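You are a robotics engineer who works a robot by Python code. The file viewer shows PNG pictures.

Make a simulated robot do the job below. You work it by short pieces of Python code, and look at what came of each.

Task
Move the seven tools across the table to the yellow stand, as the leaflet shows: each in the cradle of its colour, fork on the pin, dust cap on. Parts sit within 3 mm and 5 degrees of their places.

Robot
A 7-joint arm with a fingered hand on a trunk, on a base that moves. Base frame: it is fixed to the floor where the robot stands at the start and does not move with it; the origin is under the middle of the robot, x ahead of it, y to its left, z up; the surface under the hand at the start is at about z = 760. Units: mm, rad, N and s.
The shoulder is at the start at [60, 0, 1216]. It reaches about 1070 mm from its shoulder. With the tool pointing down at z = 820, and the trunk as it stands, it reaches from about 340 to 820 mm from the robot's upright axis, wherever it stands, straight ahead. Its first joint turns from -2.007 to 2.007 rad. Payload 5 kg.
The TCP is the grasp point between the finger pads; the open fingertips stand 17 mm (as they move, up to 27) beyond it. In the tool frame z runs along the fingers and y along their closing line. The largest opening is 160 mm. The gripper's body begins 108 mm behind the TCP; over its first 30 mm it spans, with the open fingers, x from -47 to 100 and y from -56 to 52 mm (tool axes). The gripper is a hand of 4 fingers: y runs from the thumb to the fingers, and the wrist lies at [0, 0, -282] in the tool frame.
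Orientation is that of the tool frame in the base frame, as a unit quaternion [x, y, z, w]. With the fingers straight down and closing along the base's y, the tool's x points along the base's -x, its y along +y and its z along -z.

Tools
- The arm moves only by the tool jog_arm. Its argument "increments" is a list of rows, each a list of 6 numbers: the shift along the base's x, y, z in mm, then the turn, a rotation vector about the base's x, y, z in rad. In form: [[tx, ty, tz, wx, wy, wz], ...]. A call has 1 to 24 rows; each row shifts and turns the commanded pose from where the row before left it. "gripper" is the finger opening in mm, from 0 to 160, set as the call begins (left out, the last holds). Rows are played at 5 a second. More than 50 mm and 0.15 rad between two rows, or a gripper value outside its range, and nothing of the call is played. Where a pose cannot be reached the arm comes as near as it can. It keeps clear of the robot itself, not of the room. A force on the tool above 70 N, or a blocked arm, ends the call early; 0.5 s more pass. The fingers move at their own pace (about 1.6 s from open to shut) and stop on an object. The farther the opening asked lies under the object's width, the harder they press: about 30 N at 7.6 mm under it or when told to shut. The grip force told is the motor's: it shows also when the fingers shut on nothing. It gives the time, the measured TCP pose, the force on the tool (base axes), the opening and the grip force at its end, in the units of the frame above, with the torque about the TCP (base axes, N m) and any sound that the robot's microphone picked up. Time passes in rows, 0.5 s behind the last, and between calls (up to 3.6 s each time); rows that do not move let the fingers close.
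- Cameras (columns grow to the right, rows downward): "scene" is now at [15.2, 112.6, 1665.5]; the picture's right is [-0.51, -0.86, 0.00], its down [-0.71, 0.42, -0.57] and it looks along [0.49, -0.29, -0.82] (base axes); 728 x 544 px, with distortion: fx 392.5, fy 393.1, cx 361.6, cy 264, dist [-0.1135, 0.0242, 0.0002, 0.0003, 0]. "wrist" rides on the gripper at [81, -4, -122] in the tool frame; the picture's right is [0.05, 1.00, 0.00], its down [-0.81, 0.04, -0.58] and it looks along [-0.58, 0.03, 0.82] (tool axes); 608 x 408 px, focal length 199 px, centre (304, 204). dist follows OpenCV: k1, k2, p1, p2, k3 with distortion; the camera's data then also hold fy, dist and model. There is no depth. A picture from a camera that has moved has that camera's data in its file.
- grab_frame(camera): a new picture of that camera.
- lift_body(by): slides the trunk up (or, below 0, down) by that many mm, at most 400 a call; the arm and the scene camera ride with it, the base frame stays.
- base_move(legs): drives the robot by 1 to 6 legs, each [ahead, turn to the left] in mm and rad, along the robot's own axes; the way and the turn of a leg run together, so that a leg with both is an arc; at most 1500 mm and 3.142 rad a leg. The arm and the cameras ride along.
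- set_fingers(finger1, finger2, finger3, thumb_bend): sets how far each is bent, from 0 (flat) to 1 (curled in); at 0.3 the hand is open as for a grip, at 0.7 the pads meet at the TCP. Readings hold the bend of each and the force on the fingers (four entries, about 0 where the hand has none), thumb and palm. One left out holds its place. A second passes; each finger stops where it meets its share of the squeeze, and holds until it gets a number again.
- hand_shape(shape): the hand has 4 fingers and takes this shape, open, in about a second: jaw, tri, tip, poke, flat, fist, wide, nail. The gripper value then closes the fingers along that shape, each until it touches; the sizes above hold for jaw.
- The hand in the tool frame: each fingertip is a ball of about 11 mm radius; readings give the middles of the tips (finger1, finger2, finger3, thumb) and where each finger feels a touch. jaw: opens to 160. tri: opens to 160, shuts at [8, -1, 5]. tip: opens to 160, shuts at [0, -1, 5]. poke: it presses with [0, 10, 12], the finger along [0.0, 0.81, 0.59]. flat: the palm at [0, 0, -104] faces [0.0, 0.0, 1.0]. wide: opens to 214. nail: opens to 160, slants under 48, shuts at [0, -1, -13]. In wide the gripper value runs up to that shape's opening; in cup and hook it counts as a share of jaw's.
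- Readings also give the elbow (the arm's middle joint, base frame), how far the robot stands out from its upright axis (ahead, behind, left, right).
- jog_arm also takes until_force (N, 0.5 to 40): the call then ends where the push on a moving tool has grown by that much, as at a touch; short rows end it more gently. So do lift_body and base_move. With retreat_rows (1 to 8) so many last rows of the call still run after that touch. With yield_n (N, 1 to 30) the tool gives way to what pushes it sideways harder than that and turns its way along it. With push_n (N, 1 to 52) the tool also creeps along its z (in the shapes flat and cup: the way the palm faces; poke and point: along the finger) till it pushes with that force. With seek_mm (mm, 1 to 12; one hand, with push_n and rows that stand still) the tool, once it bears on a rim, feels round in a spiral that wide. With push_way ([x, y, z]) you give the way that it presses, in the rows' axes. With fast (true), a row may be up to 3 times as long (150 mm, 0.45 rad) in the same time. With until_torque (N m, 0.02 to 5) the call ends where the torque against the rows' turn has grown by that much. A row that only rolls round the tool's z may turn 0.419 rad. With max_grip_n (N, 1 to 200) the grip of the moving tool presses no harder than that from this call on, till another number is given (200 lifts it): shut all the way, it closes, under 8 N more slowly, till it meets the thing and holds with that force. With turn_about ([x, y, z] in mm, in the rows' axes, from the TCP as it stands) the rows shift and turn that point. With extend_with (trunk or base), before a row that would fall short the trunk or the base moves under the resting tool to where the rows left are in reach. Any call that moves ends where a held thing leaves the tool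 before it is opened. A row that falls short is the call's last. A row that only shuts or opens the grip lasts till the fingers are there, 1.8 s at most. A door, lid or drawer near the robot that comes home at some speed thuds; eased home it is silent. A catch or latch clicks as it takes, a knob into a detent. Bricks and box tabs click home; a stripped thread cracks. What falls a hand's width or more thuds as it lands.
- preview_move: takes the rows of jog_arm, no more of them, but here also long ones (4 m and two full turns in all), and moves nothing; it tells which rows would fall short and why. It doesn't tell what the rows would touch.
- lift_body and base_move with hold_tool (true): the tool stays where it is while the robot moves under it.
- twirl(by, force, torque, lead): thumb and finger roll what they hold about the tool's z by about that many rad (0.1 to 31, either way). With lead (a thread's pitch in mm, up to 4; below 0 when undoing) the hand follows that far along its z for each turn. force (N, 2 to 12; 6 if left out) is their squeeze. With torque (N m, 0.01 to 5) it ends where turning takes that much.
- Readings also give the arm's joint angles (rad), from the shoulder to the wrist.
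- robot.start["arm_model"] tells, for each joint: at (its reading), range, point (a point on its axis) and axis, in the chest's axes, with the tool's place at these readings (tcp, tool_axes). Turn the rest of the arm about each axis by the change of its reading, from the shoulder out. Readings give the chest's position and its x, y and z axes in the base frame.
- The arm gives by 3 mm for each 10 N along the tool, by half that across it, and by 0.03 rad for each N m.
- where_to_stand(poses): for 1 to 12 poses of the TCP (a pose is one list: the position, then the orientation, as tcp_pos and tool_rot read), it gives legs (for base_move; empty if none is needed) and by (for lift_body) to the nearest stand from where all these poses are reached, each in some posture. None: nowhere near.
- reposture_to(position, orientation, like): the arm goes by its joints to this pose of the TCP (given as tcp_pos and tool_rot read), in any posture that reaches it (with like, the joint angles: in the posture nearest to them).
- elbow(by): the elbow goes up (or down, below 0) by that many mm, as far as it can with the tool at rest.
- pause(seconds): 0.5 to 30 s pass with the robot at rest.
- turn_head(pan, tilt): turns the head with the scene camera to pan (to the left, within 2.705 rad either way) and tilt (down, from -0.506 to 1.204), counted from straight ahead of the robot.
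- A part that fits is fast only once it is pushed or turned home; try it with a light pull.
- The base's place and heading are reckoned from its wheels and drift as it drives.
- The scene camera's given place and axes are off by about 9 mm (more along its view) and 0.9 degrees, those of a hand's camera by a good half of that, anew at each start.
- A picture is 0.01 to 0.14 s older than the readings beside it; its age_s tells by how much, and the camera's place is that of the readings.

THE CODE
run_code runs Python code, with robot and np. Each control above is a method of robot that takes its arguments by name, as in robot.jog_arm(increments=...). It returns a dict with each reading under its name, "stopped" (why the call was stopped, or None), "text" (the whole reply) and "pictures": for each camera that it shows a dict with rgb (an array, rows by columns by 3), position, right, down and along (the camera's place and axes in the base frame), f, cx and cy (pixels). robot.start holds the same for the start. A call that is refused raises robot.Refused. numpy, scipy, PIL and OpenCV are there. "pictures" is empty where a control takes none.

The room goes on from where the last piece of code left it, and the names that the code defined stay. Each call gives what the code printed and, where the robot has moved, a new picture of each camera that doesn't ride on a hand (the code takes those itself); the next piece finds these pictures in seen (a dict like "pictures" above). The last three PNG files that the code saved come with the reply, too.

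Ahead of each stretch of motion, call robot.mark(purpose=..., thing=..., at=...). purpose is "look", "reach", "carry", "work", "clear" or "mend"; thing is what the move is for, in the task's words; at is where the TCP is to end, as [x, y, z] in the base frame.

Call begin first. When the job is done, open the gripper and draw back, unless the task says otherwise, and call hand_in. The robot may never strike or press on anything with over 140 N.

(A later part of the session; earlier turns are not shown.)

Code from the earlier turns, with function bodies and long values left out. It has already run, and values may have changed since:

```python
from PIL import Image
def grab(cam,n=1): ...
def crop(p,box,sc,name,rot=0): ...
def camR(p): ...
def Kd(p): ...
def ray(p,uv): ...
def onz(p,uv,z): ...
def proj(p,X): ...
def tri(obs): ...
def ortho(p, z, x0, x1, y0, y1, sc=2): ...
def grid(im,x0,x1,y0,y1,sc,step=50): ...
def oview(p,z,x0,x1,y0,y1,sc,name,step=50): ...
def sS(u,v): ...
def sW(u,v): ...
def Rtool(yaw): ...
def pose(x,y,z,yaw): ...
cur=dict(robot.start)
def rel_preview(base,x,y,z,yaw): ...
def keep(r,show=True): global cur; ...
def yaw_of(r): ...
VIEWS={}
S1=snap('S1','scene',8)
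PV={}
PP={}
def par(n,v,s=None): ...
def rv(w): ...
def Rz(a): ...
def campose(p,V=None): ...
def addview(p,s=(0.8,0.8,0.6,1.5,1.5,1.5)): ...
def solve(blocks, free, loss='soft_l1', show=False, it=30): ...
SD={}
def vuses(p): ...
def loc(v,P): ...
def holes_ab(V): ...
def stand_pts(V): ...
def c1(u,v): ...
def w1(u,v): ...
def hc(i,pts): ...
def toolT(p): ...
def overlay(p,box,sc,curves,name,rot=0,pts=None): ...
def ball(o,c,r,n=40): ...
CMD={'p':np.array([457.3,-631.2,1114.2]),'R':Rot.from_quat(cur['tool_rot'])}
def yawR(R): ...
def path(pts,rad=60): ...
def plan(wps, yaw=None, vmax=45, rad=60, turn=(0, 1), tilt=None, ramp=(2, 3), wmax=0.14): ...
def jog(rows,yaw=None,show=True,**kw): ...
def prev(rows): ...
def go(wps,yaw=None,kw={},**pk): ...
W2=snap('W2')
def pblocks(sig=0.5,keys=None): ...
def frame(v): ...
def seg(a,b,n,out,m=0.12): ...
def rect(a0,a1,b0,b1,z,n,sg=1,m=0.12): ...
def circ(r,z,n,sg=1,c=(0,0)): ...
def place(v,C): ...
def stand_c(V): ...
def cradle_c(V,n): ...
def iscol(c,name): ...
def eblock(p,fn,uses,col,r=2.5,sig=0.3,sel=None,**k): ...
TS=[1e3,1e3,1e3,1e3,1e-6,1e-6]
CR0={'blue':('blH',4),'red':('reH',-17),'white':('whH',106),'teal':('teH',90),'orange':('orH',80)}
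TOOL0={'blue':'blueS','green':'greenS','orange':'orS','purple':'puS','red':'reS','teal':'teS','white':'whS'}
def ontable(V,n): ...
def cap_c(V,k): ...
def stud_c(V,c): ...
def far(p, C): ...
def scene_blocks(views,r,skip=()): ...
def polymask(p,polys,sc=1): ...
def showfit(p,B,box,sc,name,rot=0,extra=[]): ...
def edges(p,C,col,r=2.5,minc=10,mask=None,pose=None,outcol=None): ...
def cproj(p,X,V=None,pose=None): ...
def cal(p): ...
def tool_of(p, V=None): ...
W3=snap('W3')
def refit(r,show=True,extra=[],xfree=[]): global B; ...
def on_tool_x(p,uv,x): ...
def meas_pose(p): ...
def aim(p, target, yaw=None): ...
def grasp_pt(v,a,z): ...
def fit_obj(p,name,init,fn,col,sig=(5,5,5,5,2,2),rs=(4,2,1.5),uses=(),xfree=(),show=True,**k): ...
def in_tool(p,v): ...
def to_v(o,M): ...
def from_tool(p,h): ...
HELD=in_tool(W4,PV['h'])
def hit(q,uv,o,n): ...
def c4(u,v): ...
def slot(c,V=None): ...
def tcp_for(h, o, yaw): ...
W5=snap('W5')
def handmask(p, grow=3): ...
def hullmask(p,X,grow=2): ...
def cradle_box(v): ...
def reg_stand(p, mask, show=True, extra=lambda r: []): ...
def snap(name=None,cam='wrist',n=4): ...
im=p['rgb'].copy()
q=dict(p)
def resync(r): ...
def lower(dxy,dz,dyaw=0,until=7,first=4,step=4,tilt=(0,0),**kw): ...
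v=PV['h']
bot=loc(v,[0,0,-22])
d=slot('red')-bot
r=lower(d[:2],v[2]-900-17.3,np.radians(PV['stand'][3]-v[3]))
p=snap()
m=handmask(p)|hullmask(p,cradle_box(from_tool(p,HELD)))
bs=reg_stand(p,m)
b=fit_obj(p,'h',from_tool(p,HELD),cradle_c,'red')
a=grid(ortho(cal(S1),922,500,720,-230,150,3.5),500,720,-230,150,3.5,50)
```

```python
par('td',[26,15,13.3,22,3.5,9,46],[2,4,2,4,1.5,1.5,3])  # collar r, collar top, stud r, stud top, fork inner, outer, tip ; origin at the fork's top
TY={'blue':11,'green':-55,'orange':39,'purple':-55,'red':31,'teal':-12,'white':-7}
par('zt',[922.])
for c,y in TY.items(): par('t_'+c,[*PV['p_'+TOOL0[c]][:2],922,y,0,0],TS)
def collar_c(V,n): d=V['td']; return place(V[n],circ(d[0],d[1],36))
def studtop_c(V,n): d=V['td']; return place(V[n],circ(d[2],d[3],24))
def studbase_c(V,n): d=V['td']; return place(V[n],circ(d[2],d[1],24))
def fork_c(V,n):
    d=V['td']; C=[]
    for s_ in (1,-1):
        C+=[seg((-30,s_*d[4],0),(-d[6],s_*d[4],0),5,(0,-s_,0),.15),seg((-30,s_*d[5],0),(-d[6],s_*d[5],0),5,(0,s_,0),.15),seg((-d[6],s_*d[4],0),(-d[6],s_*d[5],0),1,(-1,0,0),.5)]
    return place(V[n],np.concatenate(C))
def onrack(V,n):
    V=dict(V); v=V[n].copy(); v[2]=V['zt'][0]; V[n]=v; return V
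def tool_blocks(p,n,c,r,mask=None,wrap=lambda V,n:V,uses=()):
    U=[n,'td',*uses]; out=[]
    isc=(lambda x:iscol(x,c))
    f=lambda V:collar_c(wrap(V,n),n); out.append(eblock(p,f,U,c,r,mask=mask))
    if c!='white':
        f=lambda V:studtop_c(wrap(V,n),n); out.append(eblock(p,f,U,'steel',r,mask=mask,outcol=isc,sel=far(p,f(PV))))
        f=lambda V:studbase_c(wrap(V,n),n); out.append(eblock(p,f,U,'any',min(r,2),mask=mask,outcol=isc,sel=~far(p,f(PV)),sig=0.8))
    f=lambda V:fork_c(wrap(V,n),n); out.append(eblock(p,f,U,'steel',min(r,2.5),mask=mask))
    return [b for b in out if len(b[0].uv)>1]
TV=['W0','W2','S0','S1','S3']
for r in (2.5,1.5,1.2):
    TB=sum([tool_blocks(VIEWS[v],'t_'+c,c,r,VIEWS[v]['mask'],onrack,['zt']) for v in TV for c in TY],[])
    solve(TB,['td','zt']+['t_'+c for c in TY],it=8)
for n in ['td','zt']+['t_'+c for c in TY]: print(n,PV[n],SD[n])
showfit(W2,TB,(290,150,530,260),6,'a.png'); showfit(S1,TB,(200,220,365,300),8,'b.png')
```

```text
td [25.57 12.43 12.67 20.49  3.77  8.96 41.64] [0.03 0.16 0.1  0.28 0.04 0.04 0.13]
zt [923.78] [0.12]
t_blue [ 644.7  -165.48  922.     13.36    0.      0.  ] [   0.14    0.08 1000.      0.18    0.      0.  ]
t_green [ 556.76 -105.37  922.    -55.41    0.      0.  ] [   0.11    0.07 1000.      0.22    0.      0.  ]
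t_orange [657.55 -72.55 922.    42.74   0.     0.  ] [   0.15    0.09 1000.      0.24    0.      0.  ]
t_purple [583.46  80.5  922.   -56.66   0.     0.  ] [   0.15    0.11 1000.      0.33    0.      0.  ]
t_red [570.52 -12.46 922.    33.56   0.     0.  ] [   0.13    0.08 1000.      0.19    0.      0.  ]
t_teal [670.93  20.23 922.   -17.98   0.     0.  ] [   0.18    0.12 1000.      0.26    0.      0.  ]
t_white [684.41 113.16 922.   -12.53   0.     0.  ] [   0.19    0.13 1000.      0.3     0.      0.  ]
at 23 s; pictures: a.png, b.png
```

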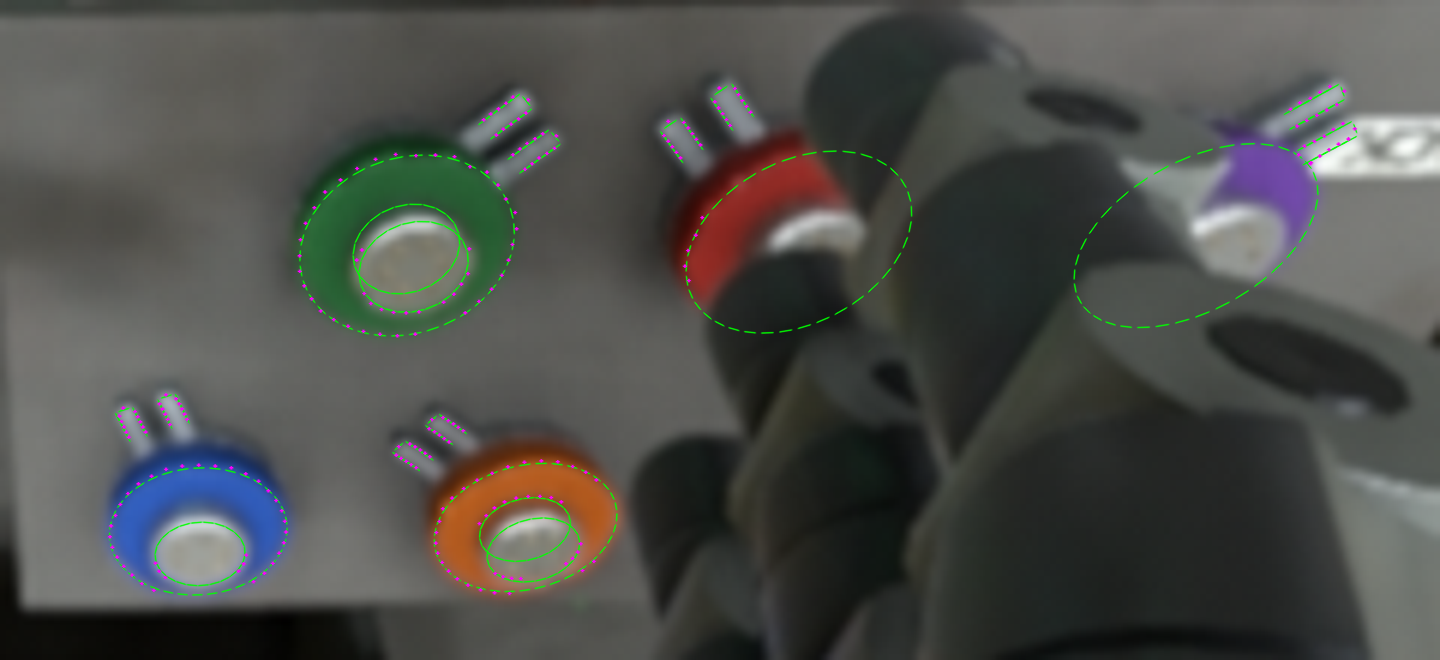

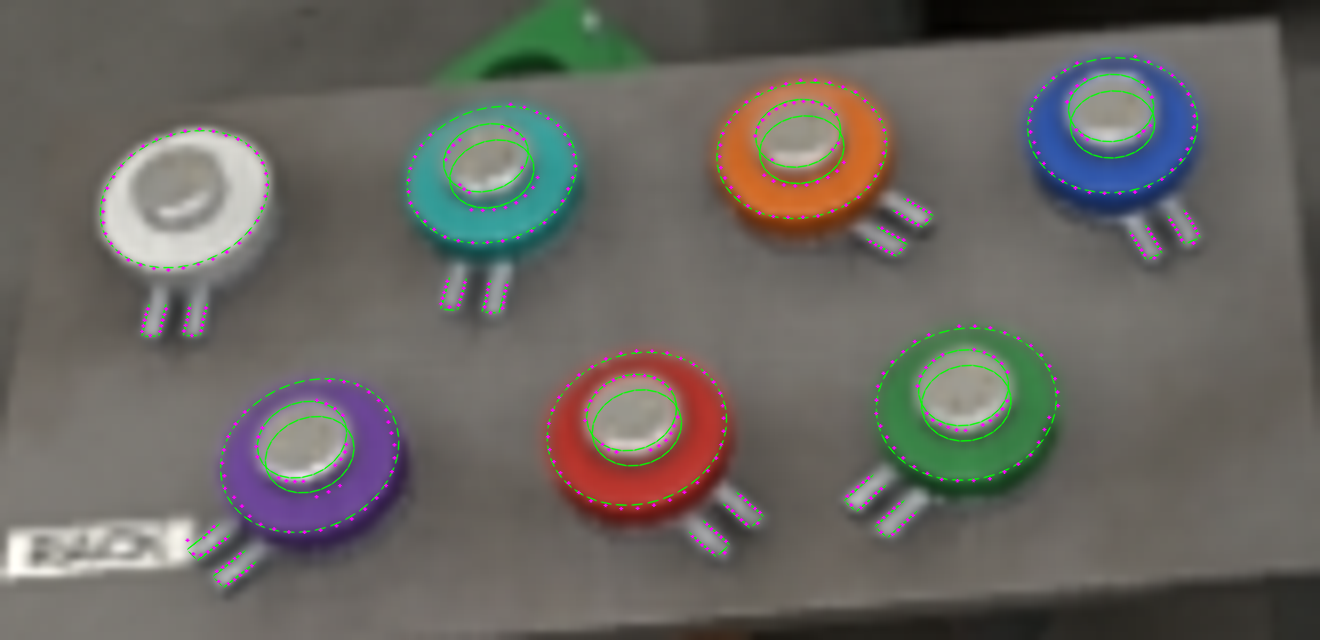

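```python
robot.mark(purpose='clear',thing='red cradle',at=list(CMD['p']+[0,0,40]))
r=jog([[0]*6,[0]*6],gripper=68)
p=snap(); m=handmask(p)|hullmask(p,cradle_box(from_tool(p,HELD))); bs=reg_stand(p,m)
b=fit_obj(p,'k_red',[*(slot('red')+[0,0,15.5]),PV['stand'][3],0,0],cradle_c,'red',sig=(3,3,3,3,.3,.3)); print(PV['k_red'][:3]-slot('red'))
if abs(PV['k_red'][2]-915.5)<2:
    g=grasp_pt(PV['t_red'],0,985)
    robot.mark(purpose='reach',thing='red tool',at=[g[0],g[1],936])
    r=go([CMD['p']+[0,0,95],(g[0],g[1],1013),g],yaw=np.radians(PV['t_red'][3]),rad=[60,25],turn=(0.12,0.92),kw=dict(gripper=74))
    p=snap(); ps=snap(cam='scene')
crop(p,(0,0,608,408),2.2,'b.png')
```

```text
t 24.6 tcp [600.1, -419.1, 918.3] yaw -8.0 F [-0.9, -0.4, 4.9] T [0.16, -0.02, -0.01] gap 69.8 grip 0.1 stop None
   cmd [ 600.31 -417.44  918.37] -8.1 meas-cmd [-0.21 -1.66 -0.07] [-2.14 -1.85  1.42] q [0.363, 0.688, 0.323, 1.857, -0.538, 0.756, -1.656]
view [ 0.77 -0.96  1.66 -0.34 -1.08  0.85] +- [0.07 0.06 0.12 0.63 1.07 0.49] n 79 rms 0.15
k_red [ 607.26 -420.92  916.32   -7.89   -0.12    0.1 ] +- [0.1  0.05 0.17 0.14 0.24 0.2 ] n 50 rms 0.13
[-1.03 -0.39 16.35]
t 27.9 tcp [569.9, -11.3, 985.7] yaw 33.5 F [-0.5, 1.3, -0.1] T [-0.02, -0.03, 0.0] gap 73.6 grip 0.0 stop None
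   cmd [569.86 -11.46 985.  ] 33.6 meas-cmd [0.04 0.16 0.7 ] [-3.25 -3.07 -1.6 ] q [-0.229, 0.628, 0.576, 1.829, -0.716, 0.956, -1.564]
at 28 s; pictures: scene, b.png
```

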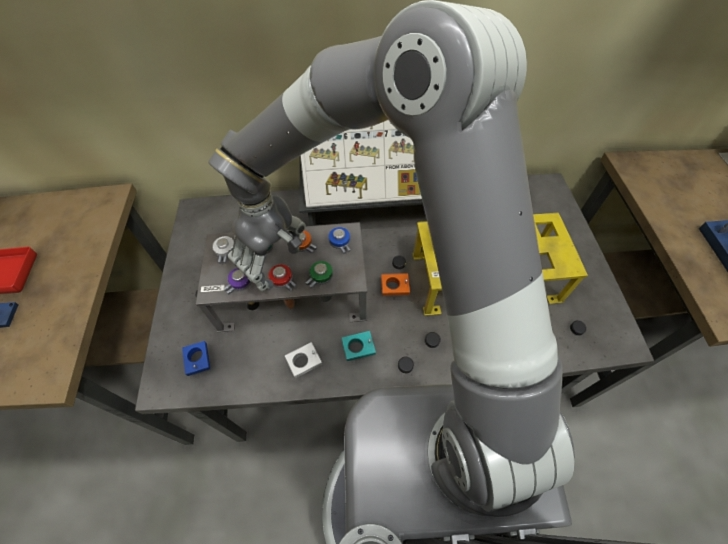

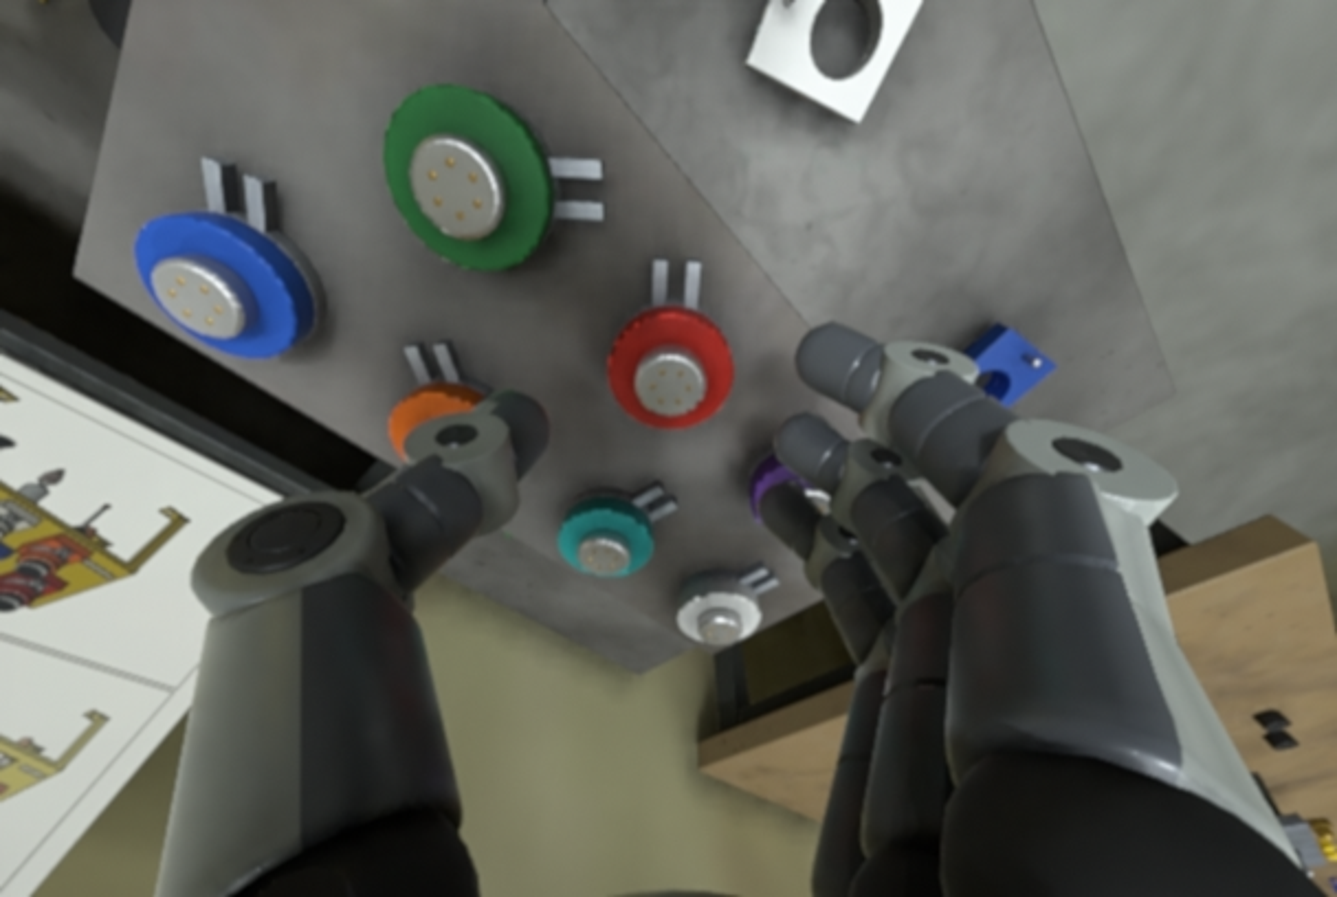

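```python
W8=p; W8['mask']=handmask(p); print(list(VIEWS))
crop(p,(50,30,350,210),4.8,'a.png')
crop(W3,(200,370,400,408),7,'b.png',180)
def rack_c(V): 
    d=V['rackd']; return place(V['rack'],rect(-d[0],d[0],-d[1],d[1],0,16,1,.08))
par('rack',[615,-22,916,-8.2]); par('rackd',[99,193])
for r in (4,2,1.5):
    RB=[eblock(VIEWS[v],rack_c,['rack','rackd'],'any',r,mask=VIEWS[v]['mask'],minc=5,sig=.5) for v in ('W0','W2','S0','S1',W8['name'])]
    solve(RB,['rack','rackd'],it=6)
print(PV['rack'],PV['rackd'])
showfit(S1,RB,(180,210,385,320),6,'c.png')
```

```text
['S1', 'W1', 'S0', 'W0', 'W2', 'S2', 'W3', 'S3', 'W4', 'W5', 'W10_', 'W11_', 'W12_', 'S13_']
[616.79 -19.38 916.24  -8.21] [ 99.57 194.2 ]
at 28 s; pictures: a.png, b.png, c.png
```

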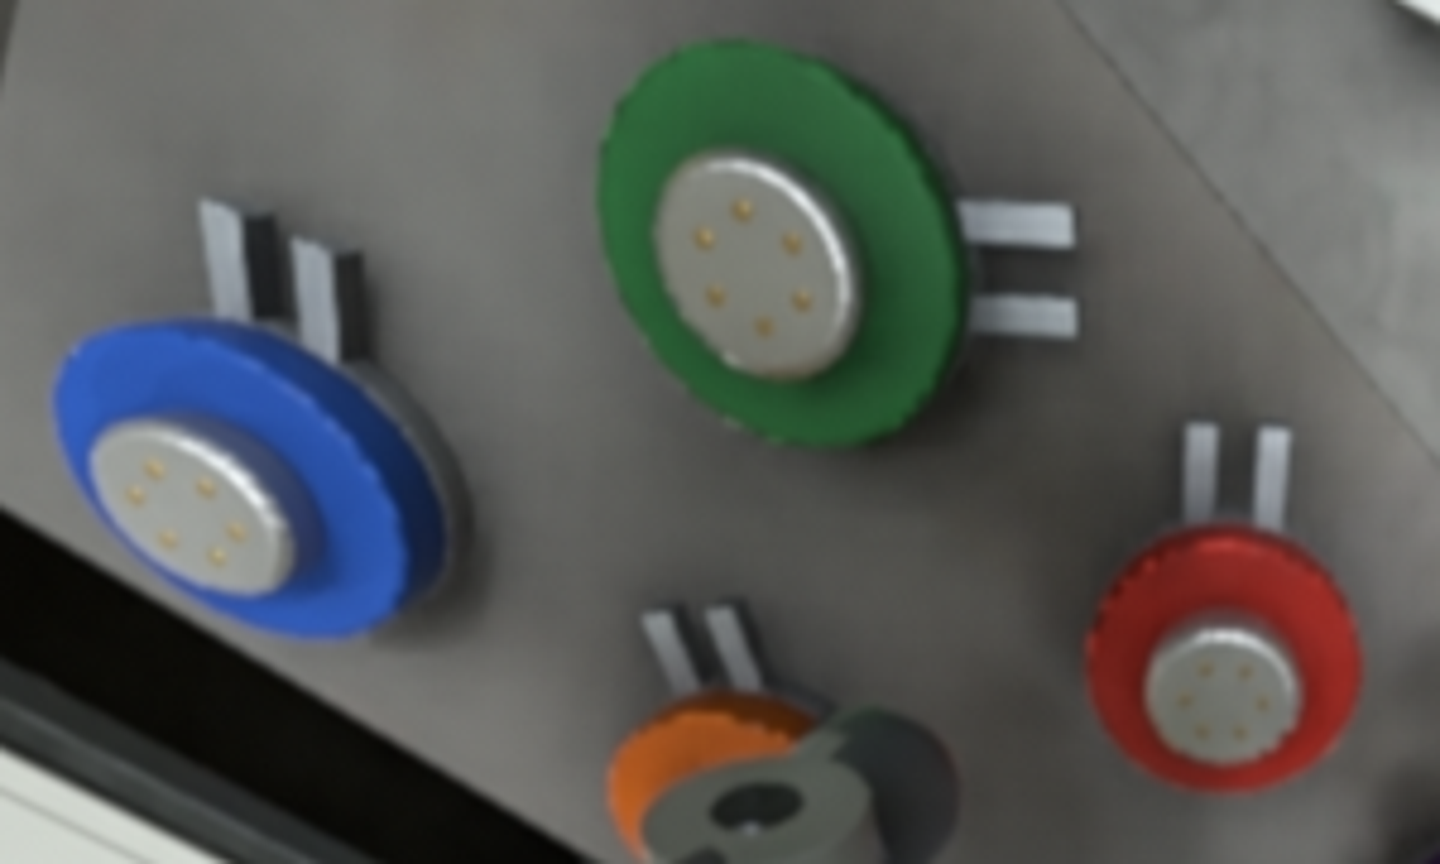

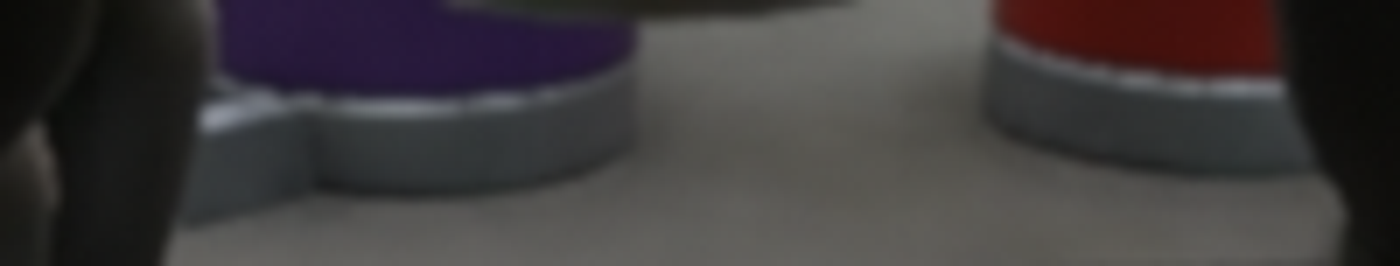

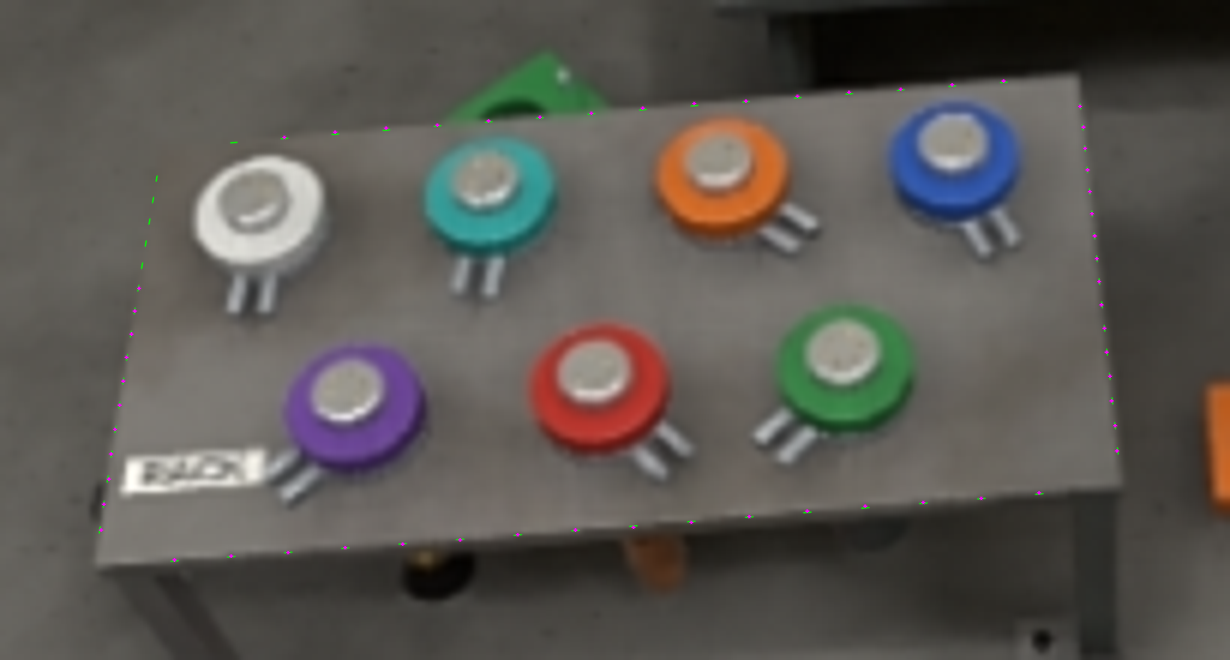

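```python
def tool_blocks(p,n,c,r,mask=None,wrap=lambda V,n:V,uses=()):
    U=[n,'td',*uses]; out=[]
    isc=(lambda x:iscol(x,c))
    f=lambda V:collar_c(wrap(V,n),n); out.append(eblock(p,f,U,c,r,mask=mask,sel=far2(p,f(PV),-0.08)))
    if c!='white':
        f=lambda V:studtop_c(wrap(V,n),n); out.append(eblock(p,f,U,'steel',r,mask=mask,outcol=isc,sel=far2(p,f(PV),-0.08),sig=.4))
    f=lambda V:fork_c(wrap(V,n),n); out.append(eblock(p,f,U,'steel',min(r,2.5),mask=mask))
    f=lambda V:rim_c(wrap(V,n),n); out.append(eblock(p,f,U,c,min(r,2),mask=mask,sel=~far2(p,f(PV),-0.08),sig=.7))
    return [b for b in out if len(b[0].uv)>1]
def far2(p,C,th):
    d=C[:,0]-campose(p)[0]; d/=np.linalg.norm(d,axis=1)[:,None]; return (d*C[:,2]).sum(1)>th
par('td',[*PV['td'],25.],[2,4,2,4,1.5,1.5,3,1.5])
def rim_c(V,n): d=V['td']; return place(V[n],circ(d[7],d[1],36))
W10,W11=VIEWS['W10_'],VIEWS['W11_']
for p in (W5,W10,W11): p['mask']=handmask(p)|hullmask(p,cradle_box(from_tool(p,HELD)))
for p in (W5,W10,W11,W8): PP['n_'+p['name']][1][:]=(0.8,0.8,0.6,1.5,1.5,1.5)
par('h5',from_tool(W5,HELD),(5,5,5,5,1,1))
def touch_con(V):
    t,R=tool_of(W5,V); a=((V['h5'][:3]-t)@R)[1]/0.3
    t,R=tool_of(W10,V); return np.array([a,(t[2]-V['stand'][2]-18)/1.0])
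BASE=['S0','W0','S1','W1','W2','W3','S3']; TV=['W0','W2','S0','S1','S3',W8['name']]
def gblocks(r):
    G=scene_blocks(BASE,r)
    G+=sum([tool_blocks(VIEWS[v],'t_'+c,c,r,VIEWS[v]['mask'],onrack,['zt']) for v in TV for c in TY],[])
    G+=[eblock(VIEWS[v],rack_c,['rack','rackd'],'any',r,mask=VIEWS[v]['mask'],minc=5,sig=.6) for v in ('W0','W2','S0','S1',W8['name'])]
    G+=[eblock(p,stand_c,['stand','standd'],'yellow',r,mask=p['mask']) for p in (W5,W10,W11)]
    G+=[eblock(p,lambda V,c=c:cradle_c(ontable(V,'c_'+c),'c_'+c),['c_'+c,'crd','zc'],c,r,mask=p['mask']) for p,c in ((W8,'white'),(W8,'blue'),(W5,'orange'),(W10,'orange'))]
    G+=[eblock(W5,lambda V:cradle_c(V,'h5'),['h5','crd'],'red',r)]
    return G
def gfree(): return ['cal_scene','cal_wrist','f_scene','f_wrist','b_scene','b_wrist','pre','stand','standd','crd','zc','td','zt','rack','rackd','h5']+['n_'+v for v in BASE+[q['name'] for q in (W5,W10,W11,W8)]]+['c_'+c for c in CR0]+['t_'+c for c in TY]
TC=(touch_con,{'h5','stand','n_W5','n_W10_'})
import time; t0=time.time()
for r in (3,2,1.5):
    G=gblocks(r); solve(G+[TC],gfree(),it=5)
for n in gfree(): print(n,PV[n],SD[n])
print(time.time()-t0,touch_con(PV))
showfit(W8,G,(50,30,400,310),4,'a.png')
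```

```text
cal_scene [ -6.8    8.17 -34.23  13.4   -2.49   9.95] [1.16 1.3  1.49 1.43 1.43 1.38]
cal_wrist [  0.22  -1.38   6.35   2.9    5.44 -12.14] [0.34 1.03 1.02 0.81 0.92 1.14]
f_scene [-0.17  0.09  0.16] [0.49 0.36 0.36]
f_wrist [ 0.02 -0.48 -0.2 ] [0.47 0.12 0.19]
b_scene [0.04] [0.01]
b_wrist [0.18] [0.02]
pre [-10.02   2.92  -1.45] [0.76 0.86 1.15]
stand [ 539.9  -551.44  901.22   -8.14] [1.18 0.53 0.99 0.07]
standd [ 94.05  47.95 -50.    49.13  49.31 194.73 -99.75  99.73] [   0.12    0.07 1000.      0.09    0.08    0.24    0.14    0.15]
crd [28.63 42.56 28.62 19.02] [0.06 0.07 0.05 0.03]
zc [786.21] [1.02]
td [25.37 12.48 13.12 20.33  3.92  8.78 41.52 25.48] [0.05 0.13 0.08 0.2  0.03 0.04 0.1  0.08]
zt [924.93] [1.]
rack [616.05 -17.6  917.49  -8.16] [1.08 0.52 1.02 0.09]
rackd [ 99.64 194.04] [0.2  0.29]
h5 [ 608.47 -419.4   936.74   -8.09   -0.53   -0.61] [1.14 0.47 1.01 0.17 0.35 0.22]
n_S0 [-0.11  0.38 -0.22  0.3  -0.53  0.16] [0.69 0.7  0.46 0.98 1.01 1.13]
n_W0 [ 0.09 -0.38 -0.76  0.2  -0.53  0.33] [0.69 0.7  0.27 0.59 0.78 1.14]
n_S1 [ 0.23 -0.11  0.16 -0.17  0.22 -0.15] [0.62 0.6  0.42 0.93 0.98 0.95]
n_W1 [ 0.03  0.1   0.38 -0.5   0.14 -0.44] [0.54 0.51 0.33 0.7  1.05 0.64]
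n_W2 [-0.77  1.19 -0.35  1.83  1.17 -0.25] [0.37 0.39 0.25 0.58 0.76 0.59]
n_W3 [-0.16 -0.77 -0.88 -0.38 -0.56 -0.35] [0.57 0.61 0.29 0.63 1.07 0.63]
n_S3 [-0.12 -0.07  0.04 -0.2  -0.15 -0.16] [0.63 0.61 0.43 0.93 1.   0.95]
n_W5 [ 0.33  0.64 -0.48  0.27 -0.19  0.92] [0.36 0.35 0.23 0.64 0.86 0.66]
n_W10_ [-0.97 -0.32  0.71 -1.96 -0.05  0.98] [0.36 0.35 0.24 0.63 0.88 0.66]
n_W11_ [ 0.6  -0.78  0.89 -0.85 -0.58 -0.28] [0.36 0.35 0.25 0.76 1.01 0.71]
n_W12_ [ 0.84  0.08  0.5   0.54  1.43 -0.13] [0.48 0.73 0.25 0.75 0.78 0.66]
c_blue [484.78 240.21 785.5    6.15   0.     0.  ] [   1.11    0.72 1000.      0.15    0.      0.  ]
c_red [439.59  88.85 785.5  -18.02   0.     0.  ] [   1.05    0.58 1000.      0.14    0.      0.  ]
c_white [414.29 -13.56 785.5  105.91   0.     0.  ] [   1.03    0.52 1000.      0.14    0.      0.  ]
c_teal [ 420.89 -150.79  785.5    90.89    0.      0.  ] [   1.03    0.46 1000.      0.14    0.      0.  ]
c_orange [ 569.15 -286.    785.5    78.1     0.      0.  ] [   1.09    0.43 1000.      0.16    0.      0.  ]
t_blue [ 643.78 -163.52  922.     13.49    0.      0.  ] [   1.08    0.46 1000.      0.17    0.      0.  ]
t_green [ 555.74 -103.53  922.    -55.67    0.      0.  ] [   1.04    0.46 1000.      0.13    0.      0.  ]
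t_orange [656.73 -70.66 922.    42.54   0.     0.  ] [   1.08    0.5  1000.      0.22    0.      0.  ]
t_purple [582.37  82.35 922.   -56.86   0.     0.  ] [   1.09    0.58 1000.      0.37    0.      0.  ]
t_red [569.22 -10.69 922.    33.72   0.     0.  ] [   1.05    0.51 1000.      0.14    0.      0.  ]
t_teal [670.08  22.14 922.   -17.74   0.     0.  ] [   1.1     0.56 1000.      0.23    0.      0.  ]
t_white [683.44 114.87 922.   -12.59   0.     0.  ] [   1.12    0.64 1000.      0.29    0.      0.  ]
26.54633903503418 [-0.46 -0.15]
at 28 s; pictures: a.png
```

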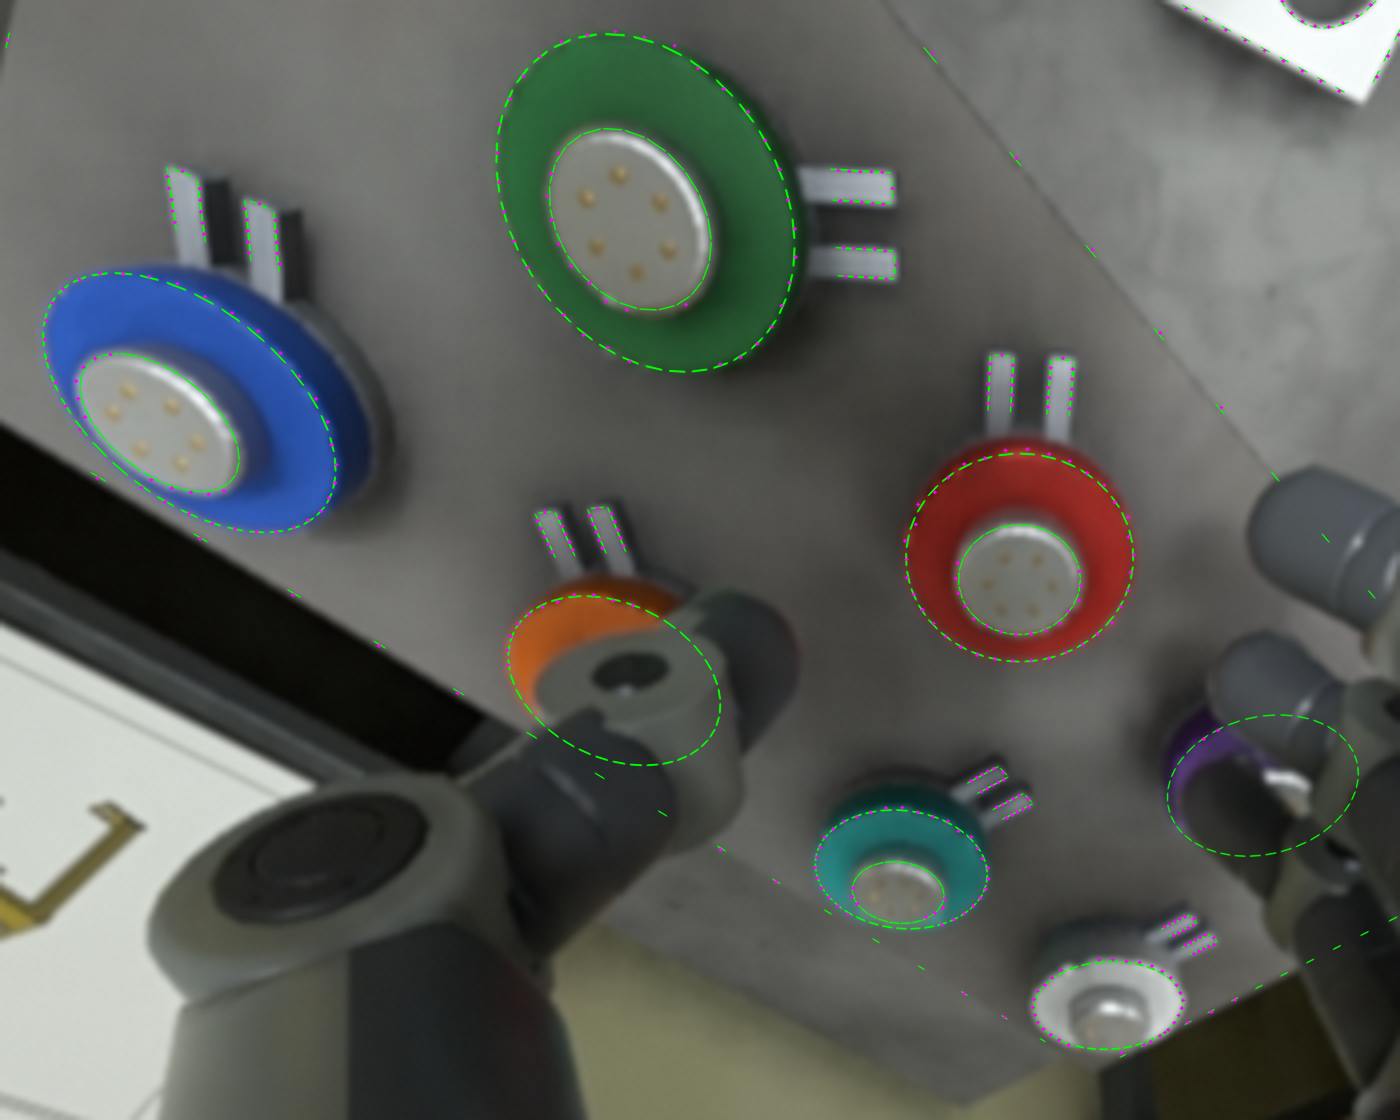

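```python
def on_axis(p,uv,xy):
    q=cal(p); v=ray(q,uv)[0]; o=q['position']; s_=((np.array(xy)-o[:2])@v[:2])/(v[:2]@v[:2]); X=o+s_*v; return X
def c3(u,v): return np.array([200+(1320-u+.5)/6-.5,240+(1008-v+.5)/6-.5])
for c,uv in (('red',(958,880)),('purple',(560,830)),('teal',(717,620)),('white',(372,655))): print(c,on_axis(W3,c3(*uv),PV['t_'+c][:2]),PV['t_'+c][:2])
print('red body end',on_axis(W3,c3(1042,515),PV['t_red'][:2]))
def tool_v(c): v=PV['t_'+c].copy(); v[2]=PV['zt'][0]; return v
def grasp_pt(v,a,z,b=0.3):
    g=loc([v[0],v[1],0,v[3]],[a,b,0]); g[2]=z; return g
g=grasp_pt(PV['t_red'],0,937.5); print(g,tool_of(W8)[0])
r=go([aim(W8,g)],yaw=np.radians(PV['t_red'][3]),vmax=18,kw=dict(gripper=68))
r=jog([[0]*6],gripper=40); print(r['text'])
p=snap()
def fit_tool(p,name,init,c,sig=(4,4,4,4,1.5,1.5),mask=None,rs=(3,2,1.5),show=True):
    par(name,init,sig)
    for r in rs:
        bs=tool_blocks(p,name,c,r,mask); solve(bs,[name],it=6)
    res=np.concatenate([f(PV)*f.sig for f,u in bs])
    if show: print(name,PV[name],'+-',SD[name],'n',len(res),'rms %.2f'%np.sqrt(np.mean(res**2)))
    return bs
bs=fit_tool(p,'h',tool_v('red'),'red'); HELD=in_tool(p,PV['h']); print(HELD)
showfit(p,bs,(220,110,400,250),7,'a.png')
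```

```text
red [569.13 -10.84 777.03] [569.22 -10.69]
purple [582.38  82.45 798.58] [582.37  82.35]
teal [670.25  22.74 792.26] [670.08  22.14]
white [683.41 116.19 787.67] [683.44 114.87]
red body end [569.13 -10.84 860.43]
[569.06 -10.44 937.5 ] [570.14 -12.21 984.87]
t 29.3 tcp [570.3, -9.7, 936.1] yaw 33.6 F [0.2, 1.0, -0.7] T [-0.01, 0.0, -0.03] gap 67.6 grip 0.0 stop None
   cmd [568.77  -9.69 937.63] 33.7 meas-cmd [ 1.53 -0.01 -1.53] [-4.58 -5.57 -1.96] q [-0.267, 0.714, 0.532, 1.833, -0.749, 0.859, -1.489]
t 30.6 tcp [571.9, -11.4, 937.6] yaw 33.5 F [2.2, -2.2, 2.1] T [0.06, 0.07, 0.03] gap 40.0 grip 13.3 stop None
   cmd [568.77  -9.69 937.63] 33.7 meas-cmd [ 3.13 -1.71 -0.03] [-3.25 -3.07 -4.45] q [-0.262, 0.714, 0.532, 1.833, -0.747, 0.857, -1.492]
t: 30.6
tcp_pos: [571.9, -11.4, 937.6]
tool_rot: [-0.288, 0.958, -0.002, 0.001]
force: [2.2, -2.2, 2.1]
mean force: [0.59, -1.11, 0.16]
ft_torque: [0.06, 0.07, 0.03]
finger_gap: 40.0
grip_force: 13.3
shape: jaw
bend: [0.63, 0.56, 0.66, 0.6]
finger forces: [2.9, 11.2, 0.1, 0.1, 16.4, 0.0]
fingertips: [[30.1, 24.5, 5.5], [-0.6, 38.2, 7.2], [-29.2, 20.1, 3.1], [-0.6, -31.0, 2.7]]
touch: [[22.6, 20.0, 4.2], [1.5, 30.7, 6.6], -, [1.4, -21.0, 2.6]]
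joint angles: [-0.262, 0.714, 0.532, 1.833, -0.747, 0.857, -1.492]
elbow: [369.8, -220.2, 1485.0]
joints allow a turn about the tool's z of: [6.283, -1.745]
trunk travel left (down, up): [-825.0, 165.0]
robot x, y, heading: [34.0, -247.0, -0.2]
stands out: [550.0, 302.0, 421.0, 345.0]
chest position: [35.4, -249.9, 1216.7]
chest axes: [[0.9809, -0.1946, -0.0001], [0.1946, 0.9809, 0.0001], [0.0001, -0.0001, 1.0]]
head pan, tilt: [-0.028, 1.0]
h [567.45  -8.03 925.95  33.28  -1.59  -0.79] +- [0.15 0.15 0.25 0.15 0.4  0.4 ] n 66 rms 0.48
(array([ 2.2 ,  3.99, 10.92]), array([[-1.  , -0.  , -0.  ],
       [-0.  ,  1.  ,  0.03],
       [ 0.  ,  0.03, -1.  ]]))
at 31 s; pictures: scene, a.png
```

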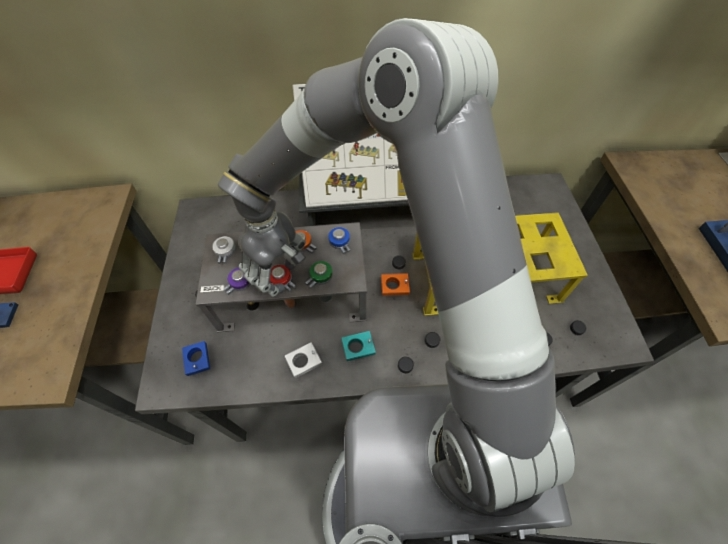

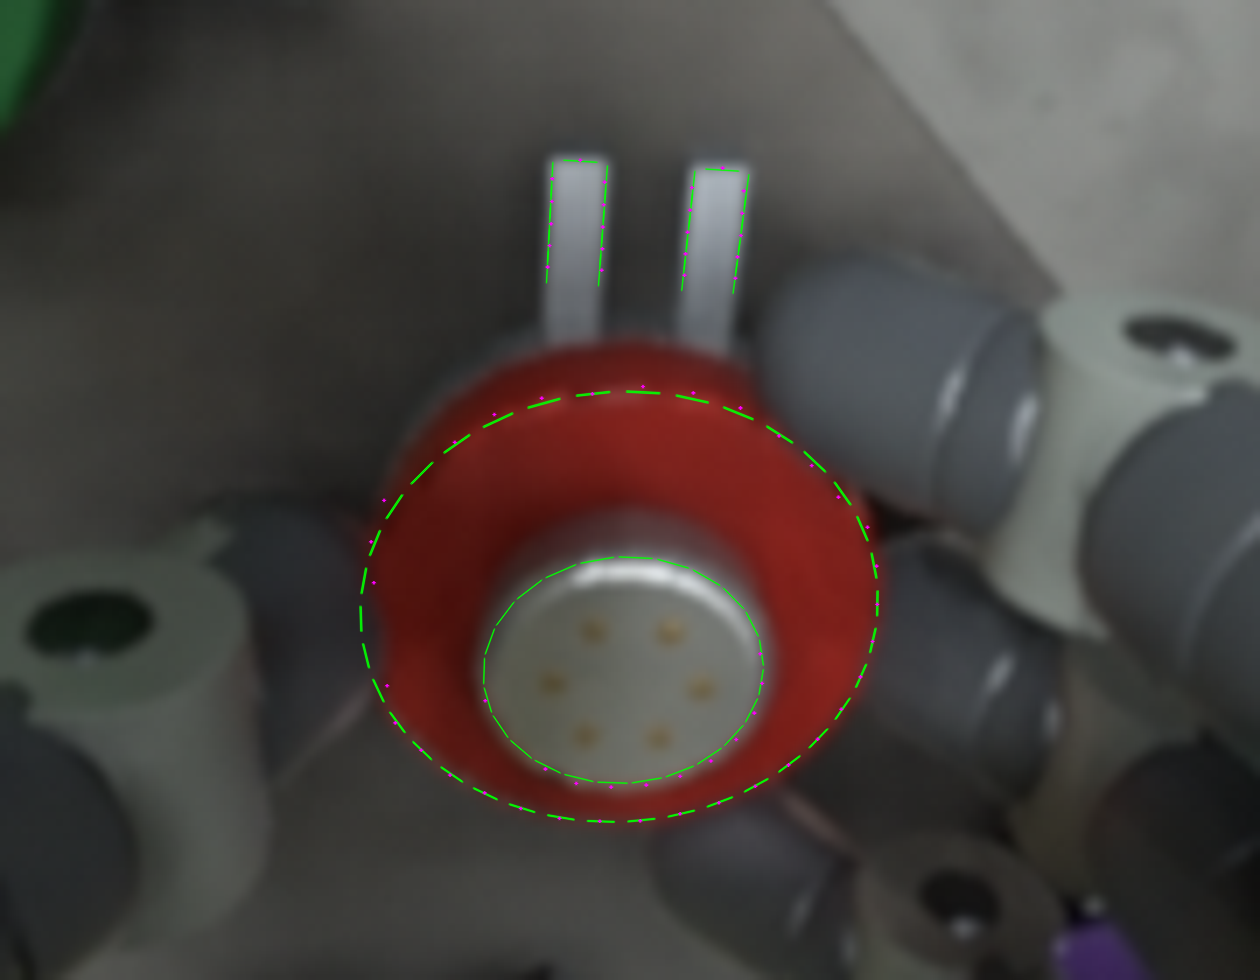

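```python
Wt0=p
def seat(c):  # centre of the seated cradle's top, and its yaw
    k=PV['k_'+c]; return k[:3].copy(),k[3]
b=fit_obj(W11,'k_red',[*(slot('red')+[0,0,16.3]),PV['stand'][3],0,0],cradle_c,'red',sig=(3,3,1,3,.2,.2)); print(PV['k_red'][:3]-slot('red'))
o,yw=seat('red')
T,y=tcp_for(HELD,o+[0,0,7.5+140+22],yw); print(T,np.degrees(y))
robot.mark(purpose='carry',thing='red tool',at=list(T-[0,0,162]))
d=tool_v('red')[:2]-PV['h'][:2]
P0=CMD['p']+[d[0],d[1],0]
r=go([P0+[0,0,5],P0+[0,0,110]],vmax=20,rad=3,ramp=(3,0),kw=dict(gripper=32)); print(r['finger forces'],r['touch'],r['fingertips'])
p=snap(); bs=fit_tool(p,'h',from_tool(p,HELD),'red'); HELD=in_tool(p,PV['h']); print(HELD, 'tip',loc(PV['h'],[0,0,-148]))
showfit(p,bs,(220,90,400,250),7,'a.png')
```

```text
k_red [ 606.44 -419.1   917.47   -7.9    -0.05    0.11] +- [0.1  0.05 0.16 0.14 0.18 0.16] n 50 rms 0.15
[-0.91 -0.52 16.25]
[ 608.1  -423.34 1097.89] -7.613884968150895
t 32.9 tcp [572.1, -11.2, 1048.0] yaw 33.6 F [0.2, -0.2, -3.3] T [-0.01, -0.03, -0.01] gap 37.5 grip 22.5 stop None
   cmd [ 570.54  -12.34 1047.63] 33.7 meas-cmd [1.56 1.14 0.37] [-4.   -7.48 -1.96] q [-0.188, 0.534, 0.623, 1.792, -0.679, 1.094, -1.672]
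[5.0, 14.2, 0.3, 0.0, 18.0, 0.0] [[23.0, 20.4, 5.2], [1.5, 31.0, 6.7], None, [2.4, -20.8, 4.3]] [[30.1, 24.5, 5.5], [-0.6, 38.2, 7.2], [-30.5, 18.6, 4.5], [0.3, -29.6, 4.1]]
h [ 567.59  -10.02 1034.75   33.89   -1.33   -0.04] +- [0.16 0.14 0.24 0.16 0.41 0.4 ] n 66 rms 0.49
(array([ 2.16,  4.63, 12.27]), array([[-1.  ,  0.  , -0.01],
       [ 0.  ,  1.  ,  0.01],
       [ 0.01,  0.01, -1.  ]])) tip [567.71 -13.47 886.79]
at 33 s; pictures: scene, a.png
```

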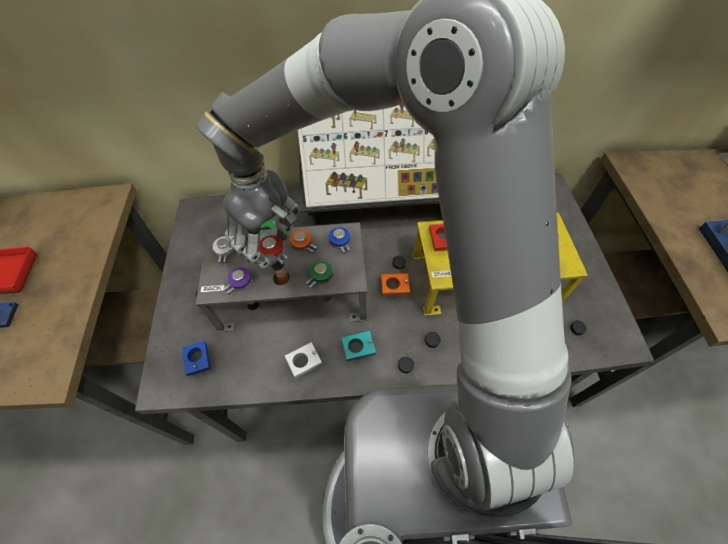

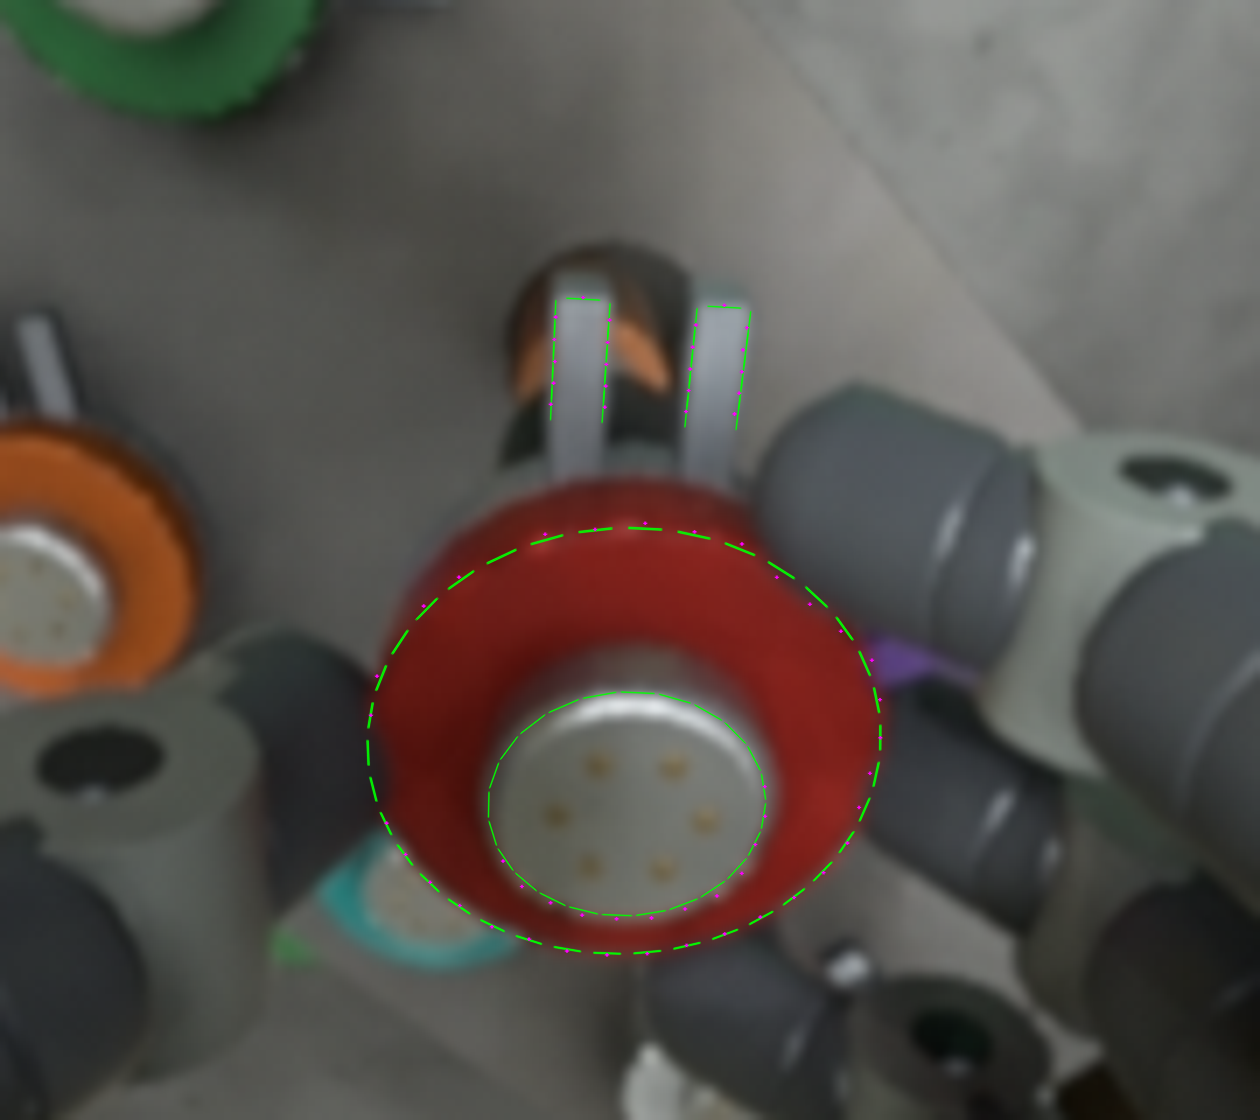

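```python
T,y=tcp_for(HELD,o+[0,0,7.5+140+20],yw); print(T,np.degrees(y))
r=go([(CMD['p'][0],CMD['p'][1],1140),(T[0],T[1],1140),T],yaw=y,rad=[32,30],turn=(0.12,0.9),vmax=40); print(r['finger forces'],r['touch'])
p=snap(); ps=snap(cam='scene')
def tool_hull(p,v,L=148):
    C=np.concatenate([circ(27,13,12)[:,0],circ(27,-8,12)[:,0],circ(14,-L,8)[:,0],[[-43,10,0],[-43,-10,0],[-43,10,-8],[-43,-10,-8]]])
    return hullmask(p,loc(v,C))
PLACED=['red']
def stand_mask(p):
    m=handmask(p)
    for c in PLACED:
        k=PV['k_'+c]; m|=hullmask(p,cradle_box(k))
        if c in TOOLED: m|=hullmask(p,loc(k,np.concatenate([circ(26,21,12)[:,0],circ(19,40,12)[:,0]])))
    return m
TOOLED=[]
v=from_tool(p,HELD); hm=handmask(p)|tool_hull(p,v)
bs=reg_stand(p,stand_mask(p)|hm)
bs+=fit_tool(p,'h',v,'red'); HELD=in_tool(p,PV['h']); print('tip',loc(PV['h'],[0,0,-148])-o,'top',PV['h'][:3]-o)
ax=loc(PV['h'],[[0,0,z] for z in np.linspace(0,-148,5)])
showfit(p,bs,(200,60,420,250),6,'a.png',extra=[(cproj(p,ax),(0,255,255))])
overlay(ps,(400,150,500,270),9,[(cproj(ps,ax),(0,255,255))],'b.png')
```

```text
[ 607.92 -423.99 1097.24] -8.157843894919079
t 36.6 tcp [609.8, -424.2, 1095.1] yaw -8.4 F [0.3, -0.9, -4.7] T [-0.03, -0.03, 0.0] gap 37.6 grip 22.6 stop None
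   cmd [ 607.92 -423.99 1097.24] -8.2 meas-cmd [ 1.88 -0.21 -2.14] [-2.    0.14 -3.8 ] q [0.407, 0.426, 0.374, 1.737, -0.508, 1.187, -1.911]
[4.7, 14.1, 0.3, 0.0, 17.7, 0.0] [[23.6, 20.1, 5.4], [1.3, 30.6, 7.0], None, [1.2, -20.7, 4.3]]
view [-0.28 -0.49  0.65  0.22 -0.28 -0.4 ] +- [0.27 0.16 0.2  0.7  1.21 0.45] n 188 rms 0.13
h [ 608.96 -419.08 1082.96   -8.2    -1.36    1.02] +- [0.23 0.1  0.28 0.18 0.46 0.41] n 65 rms 0.53
tip [-0.12 -3.49 17.55] top [  2.51   0.02 165.49]
at 37 s; pictures: scene, a.png, b.png
```

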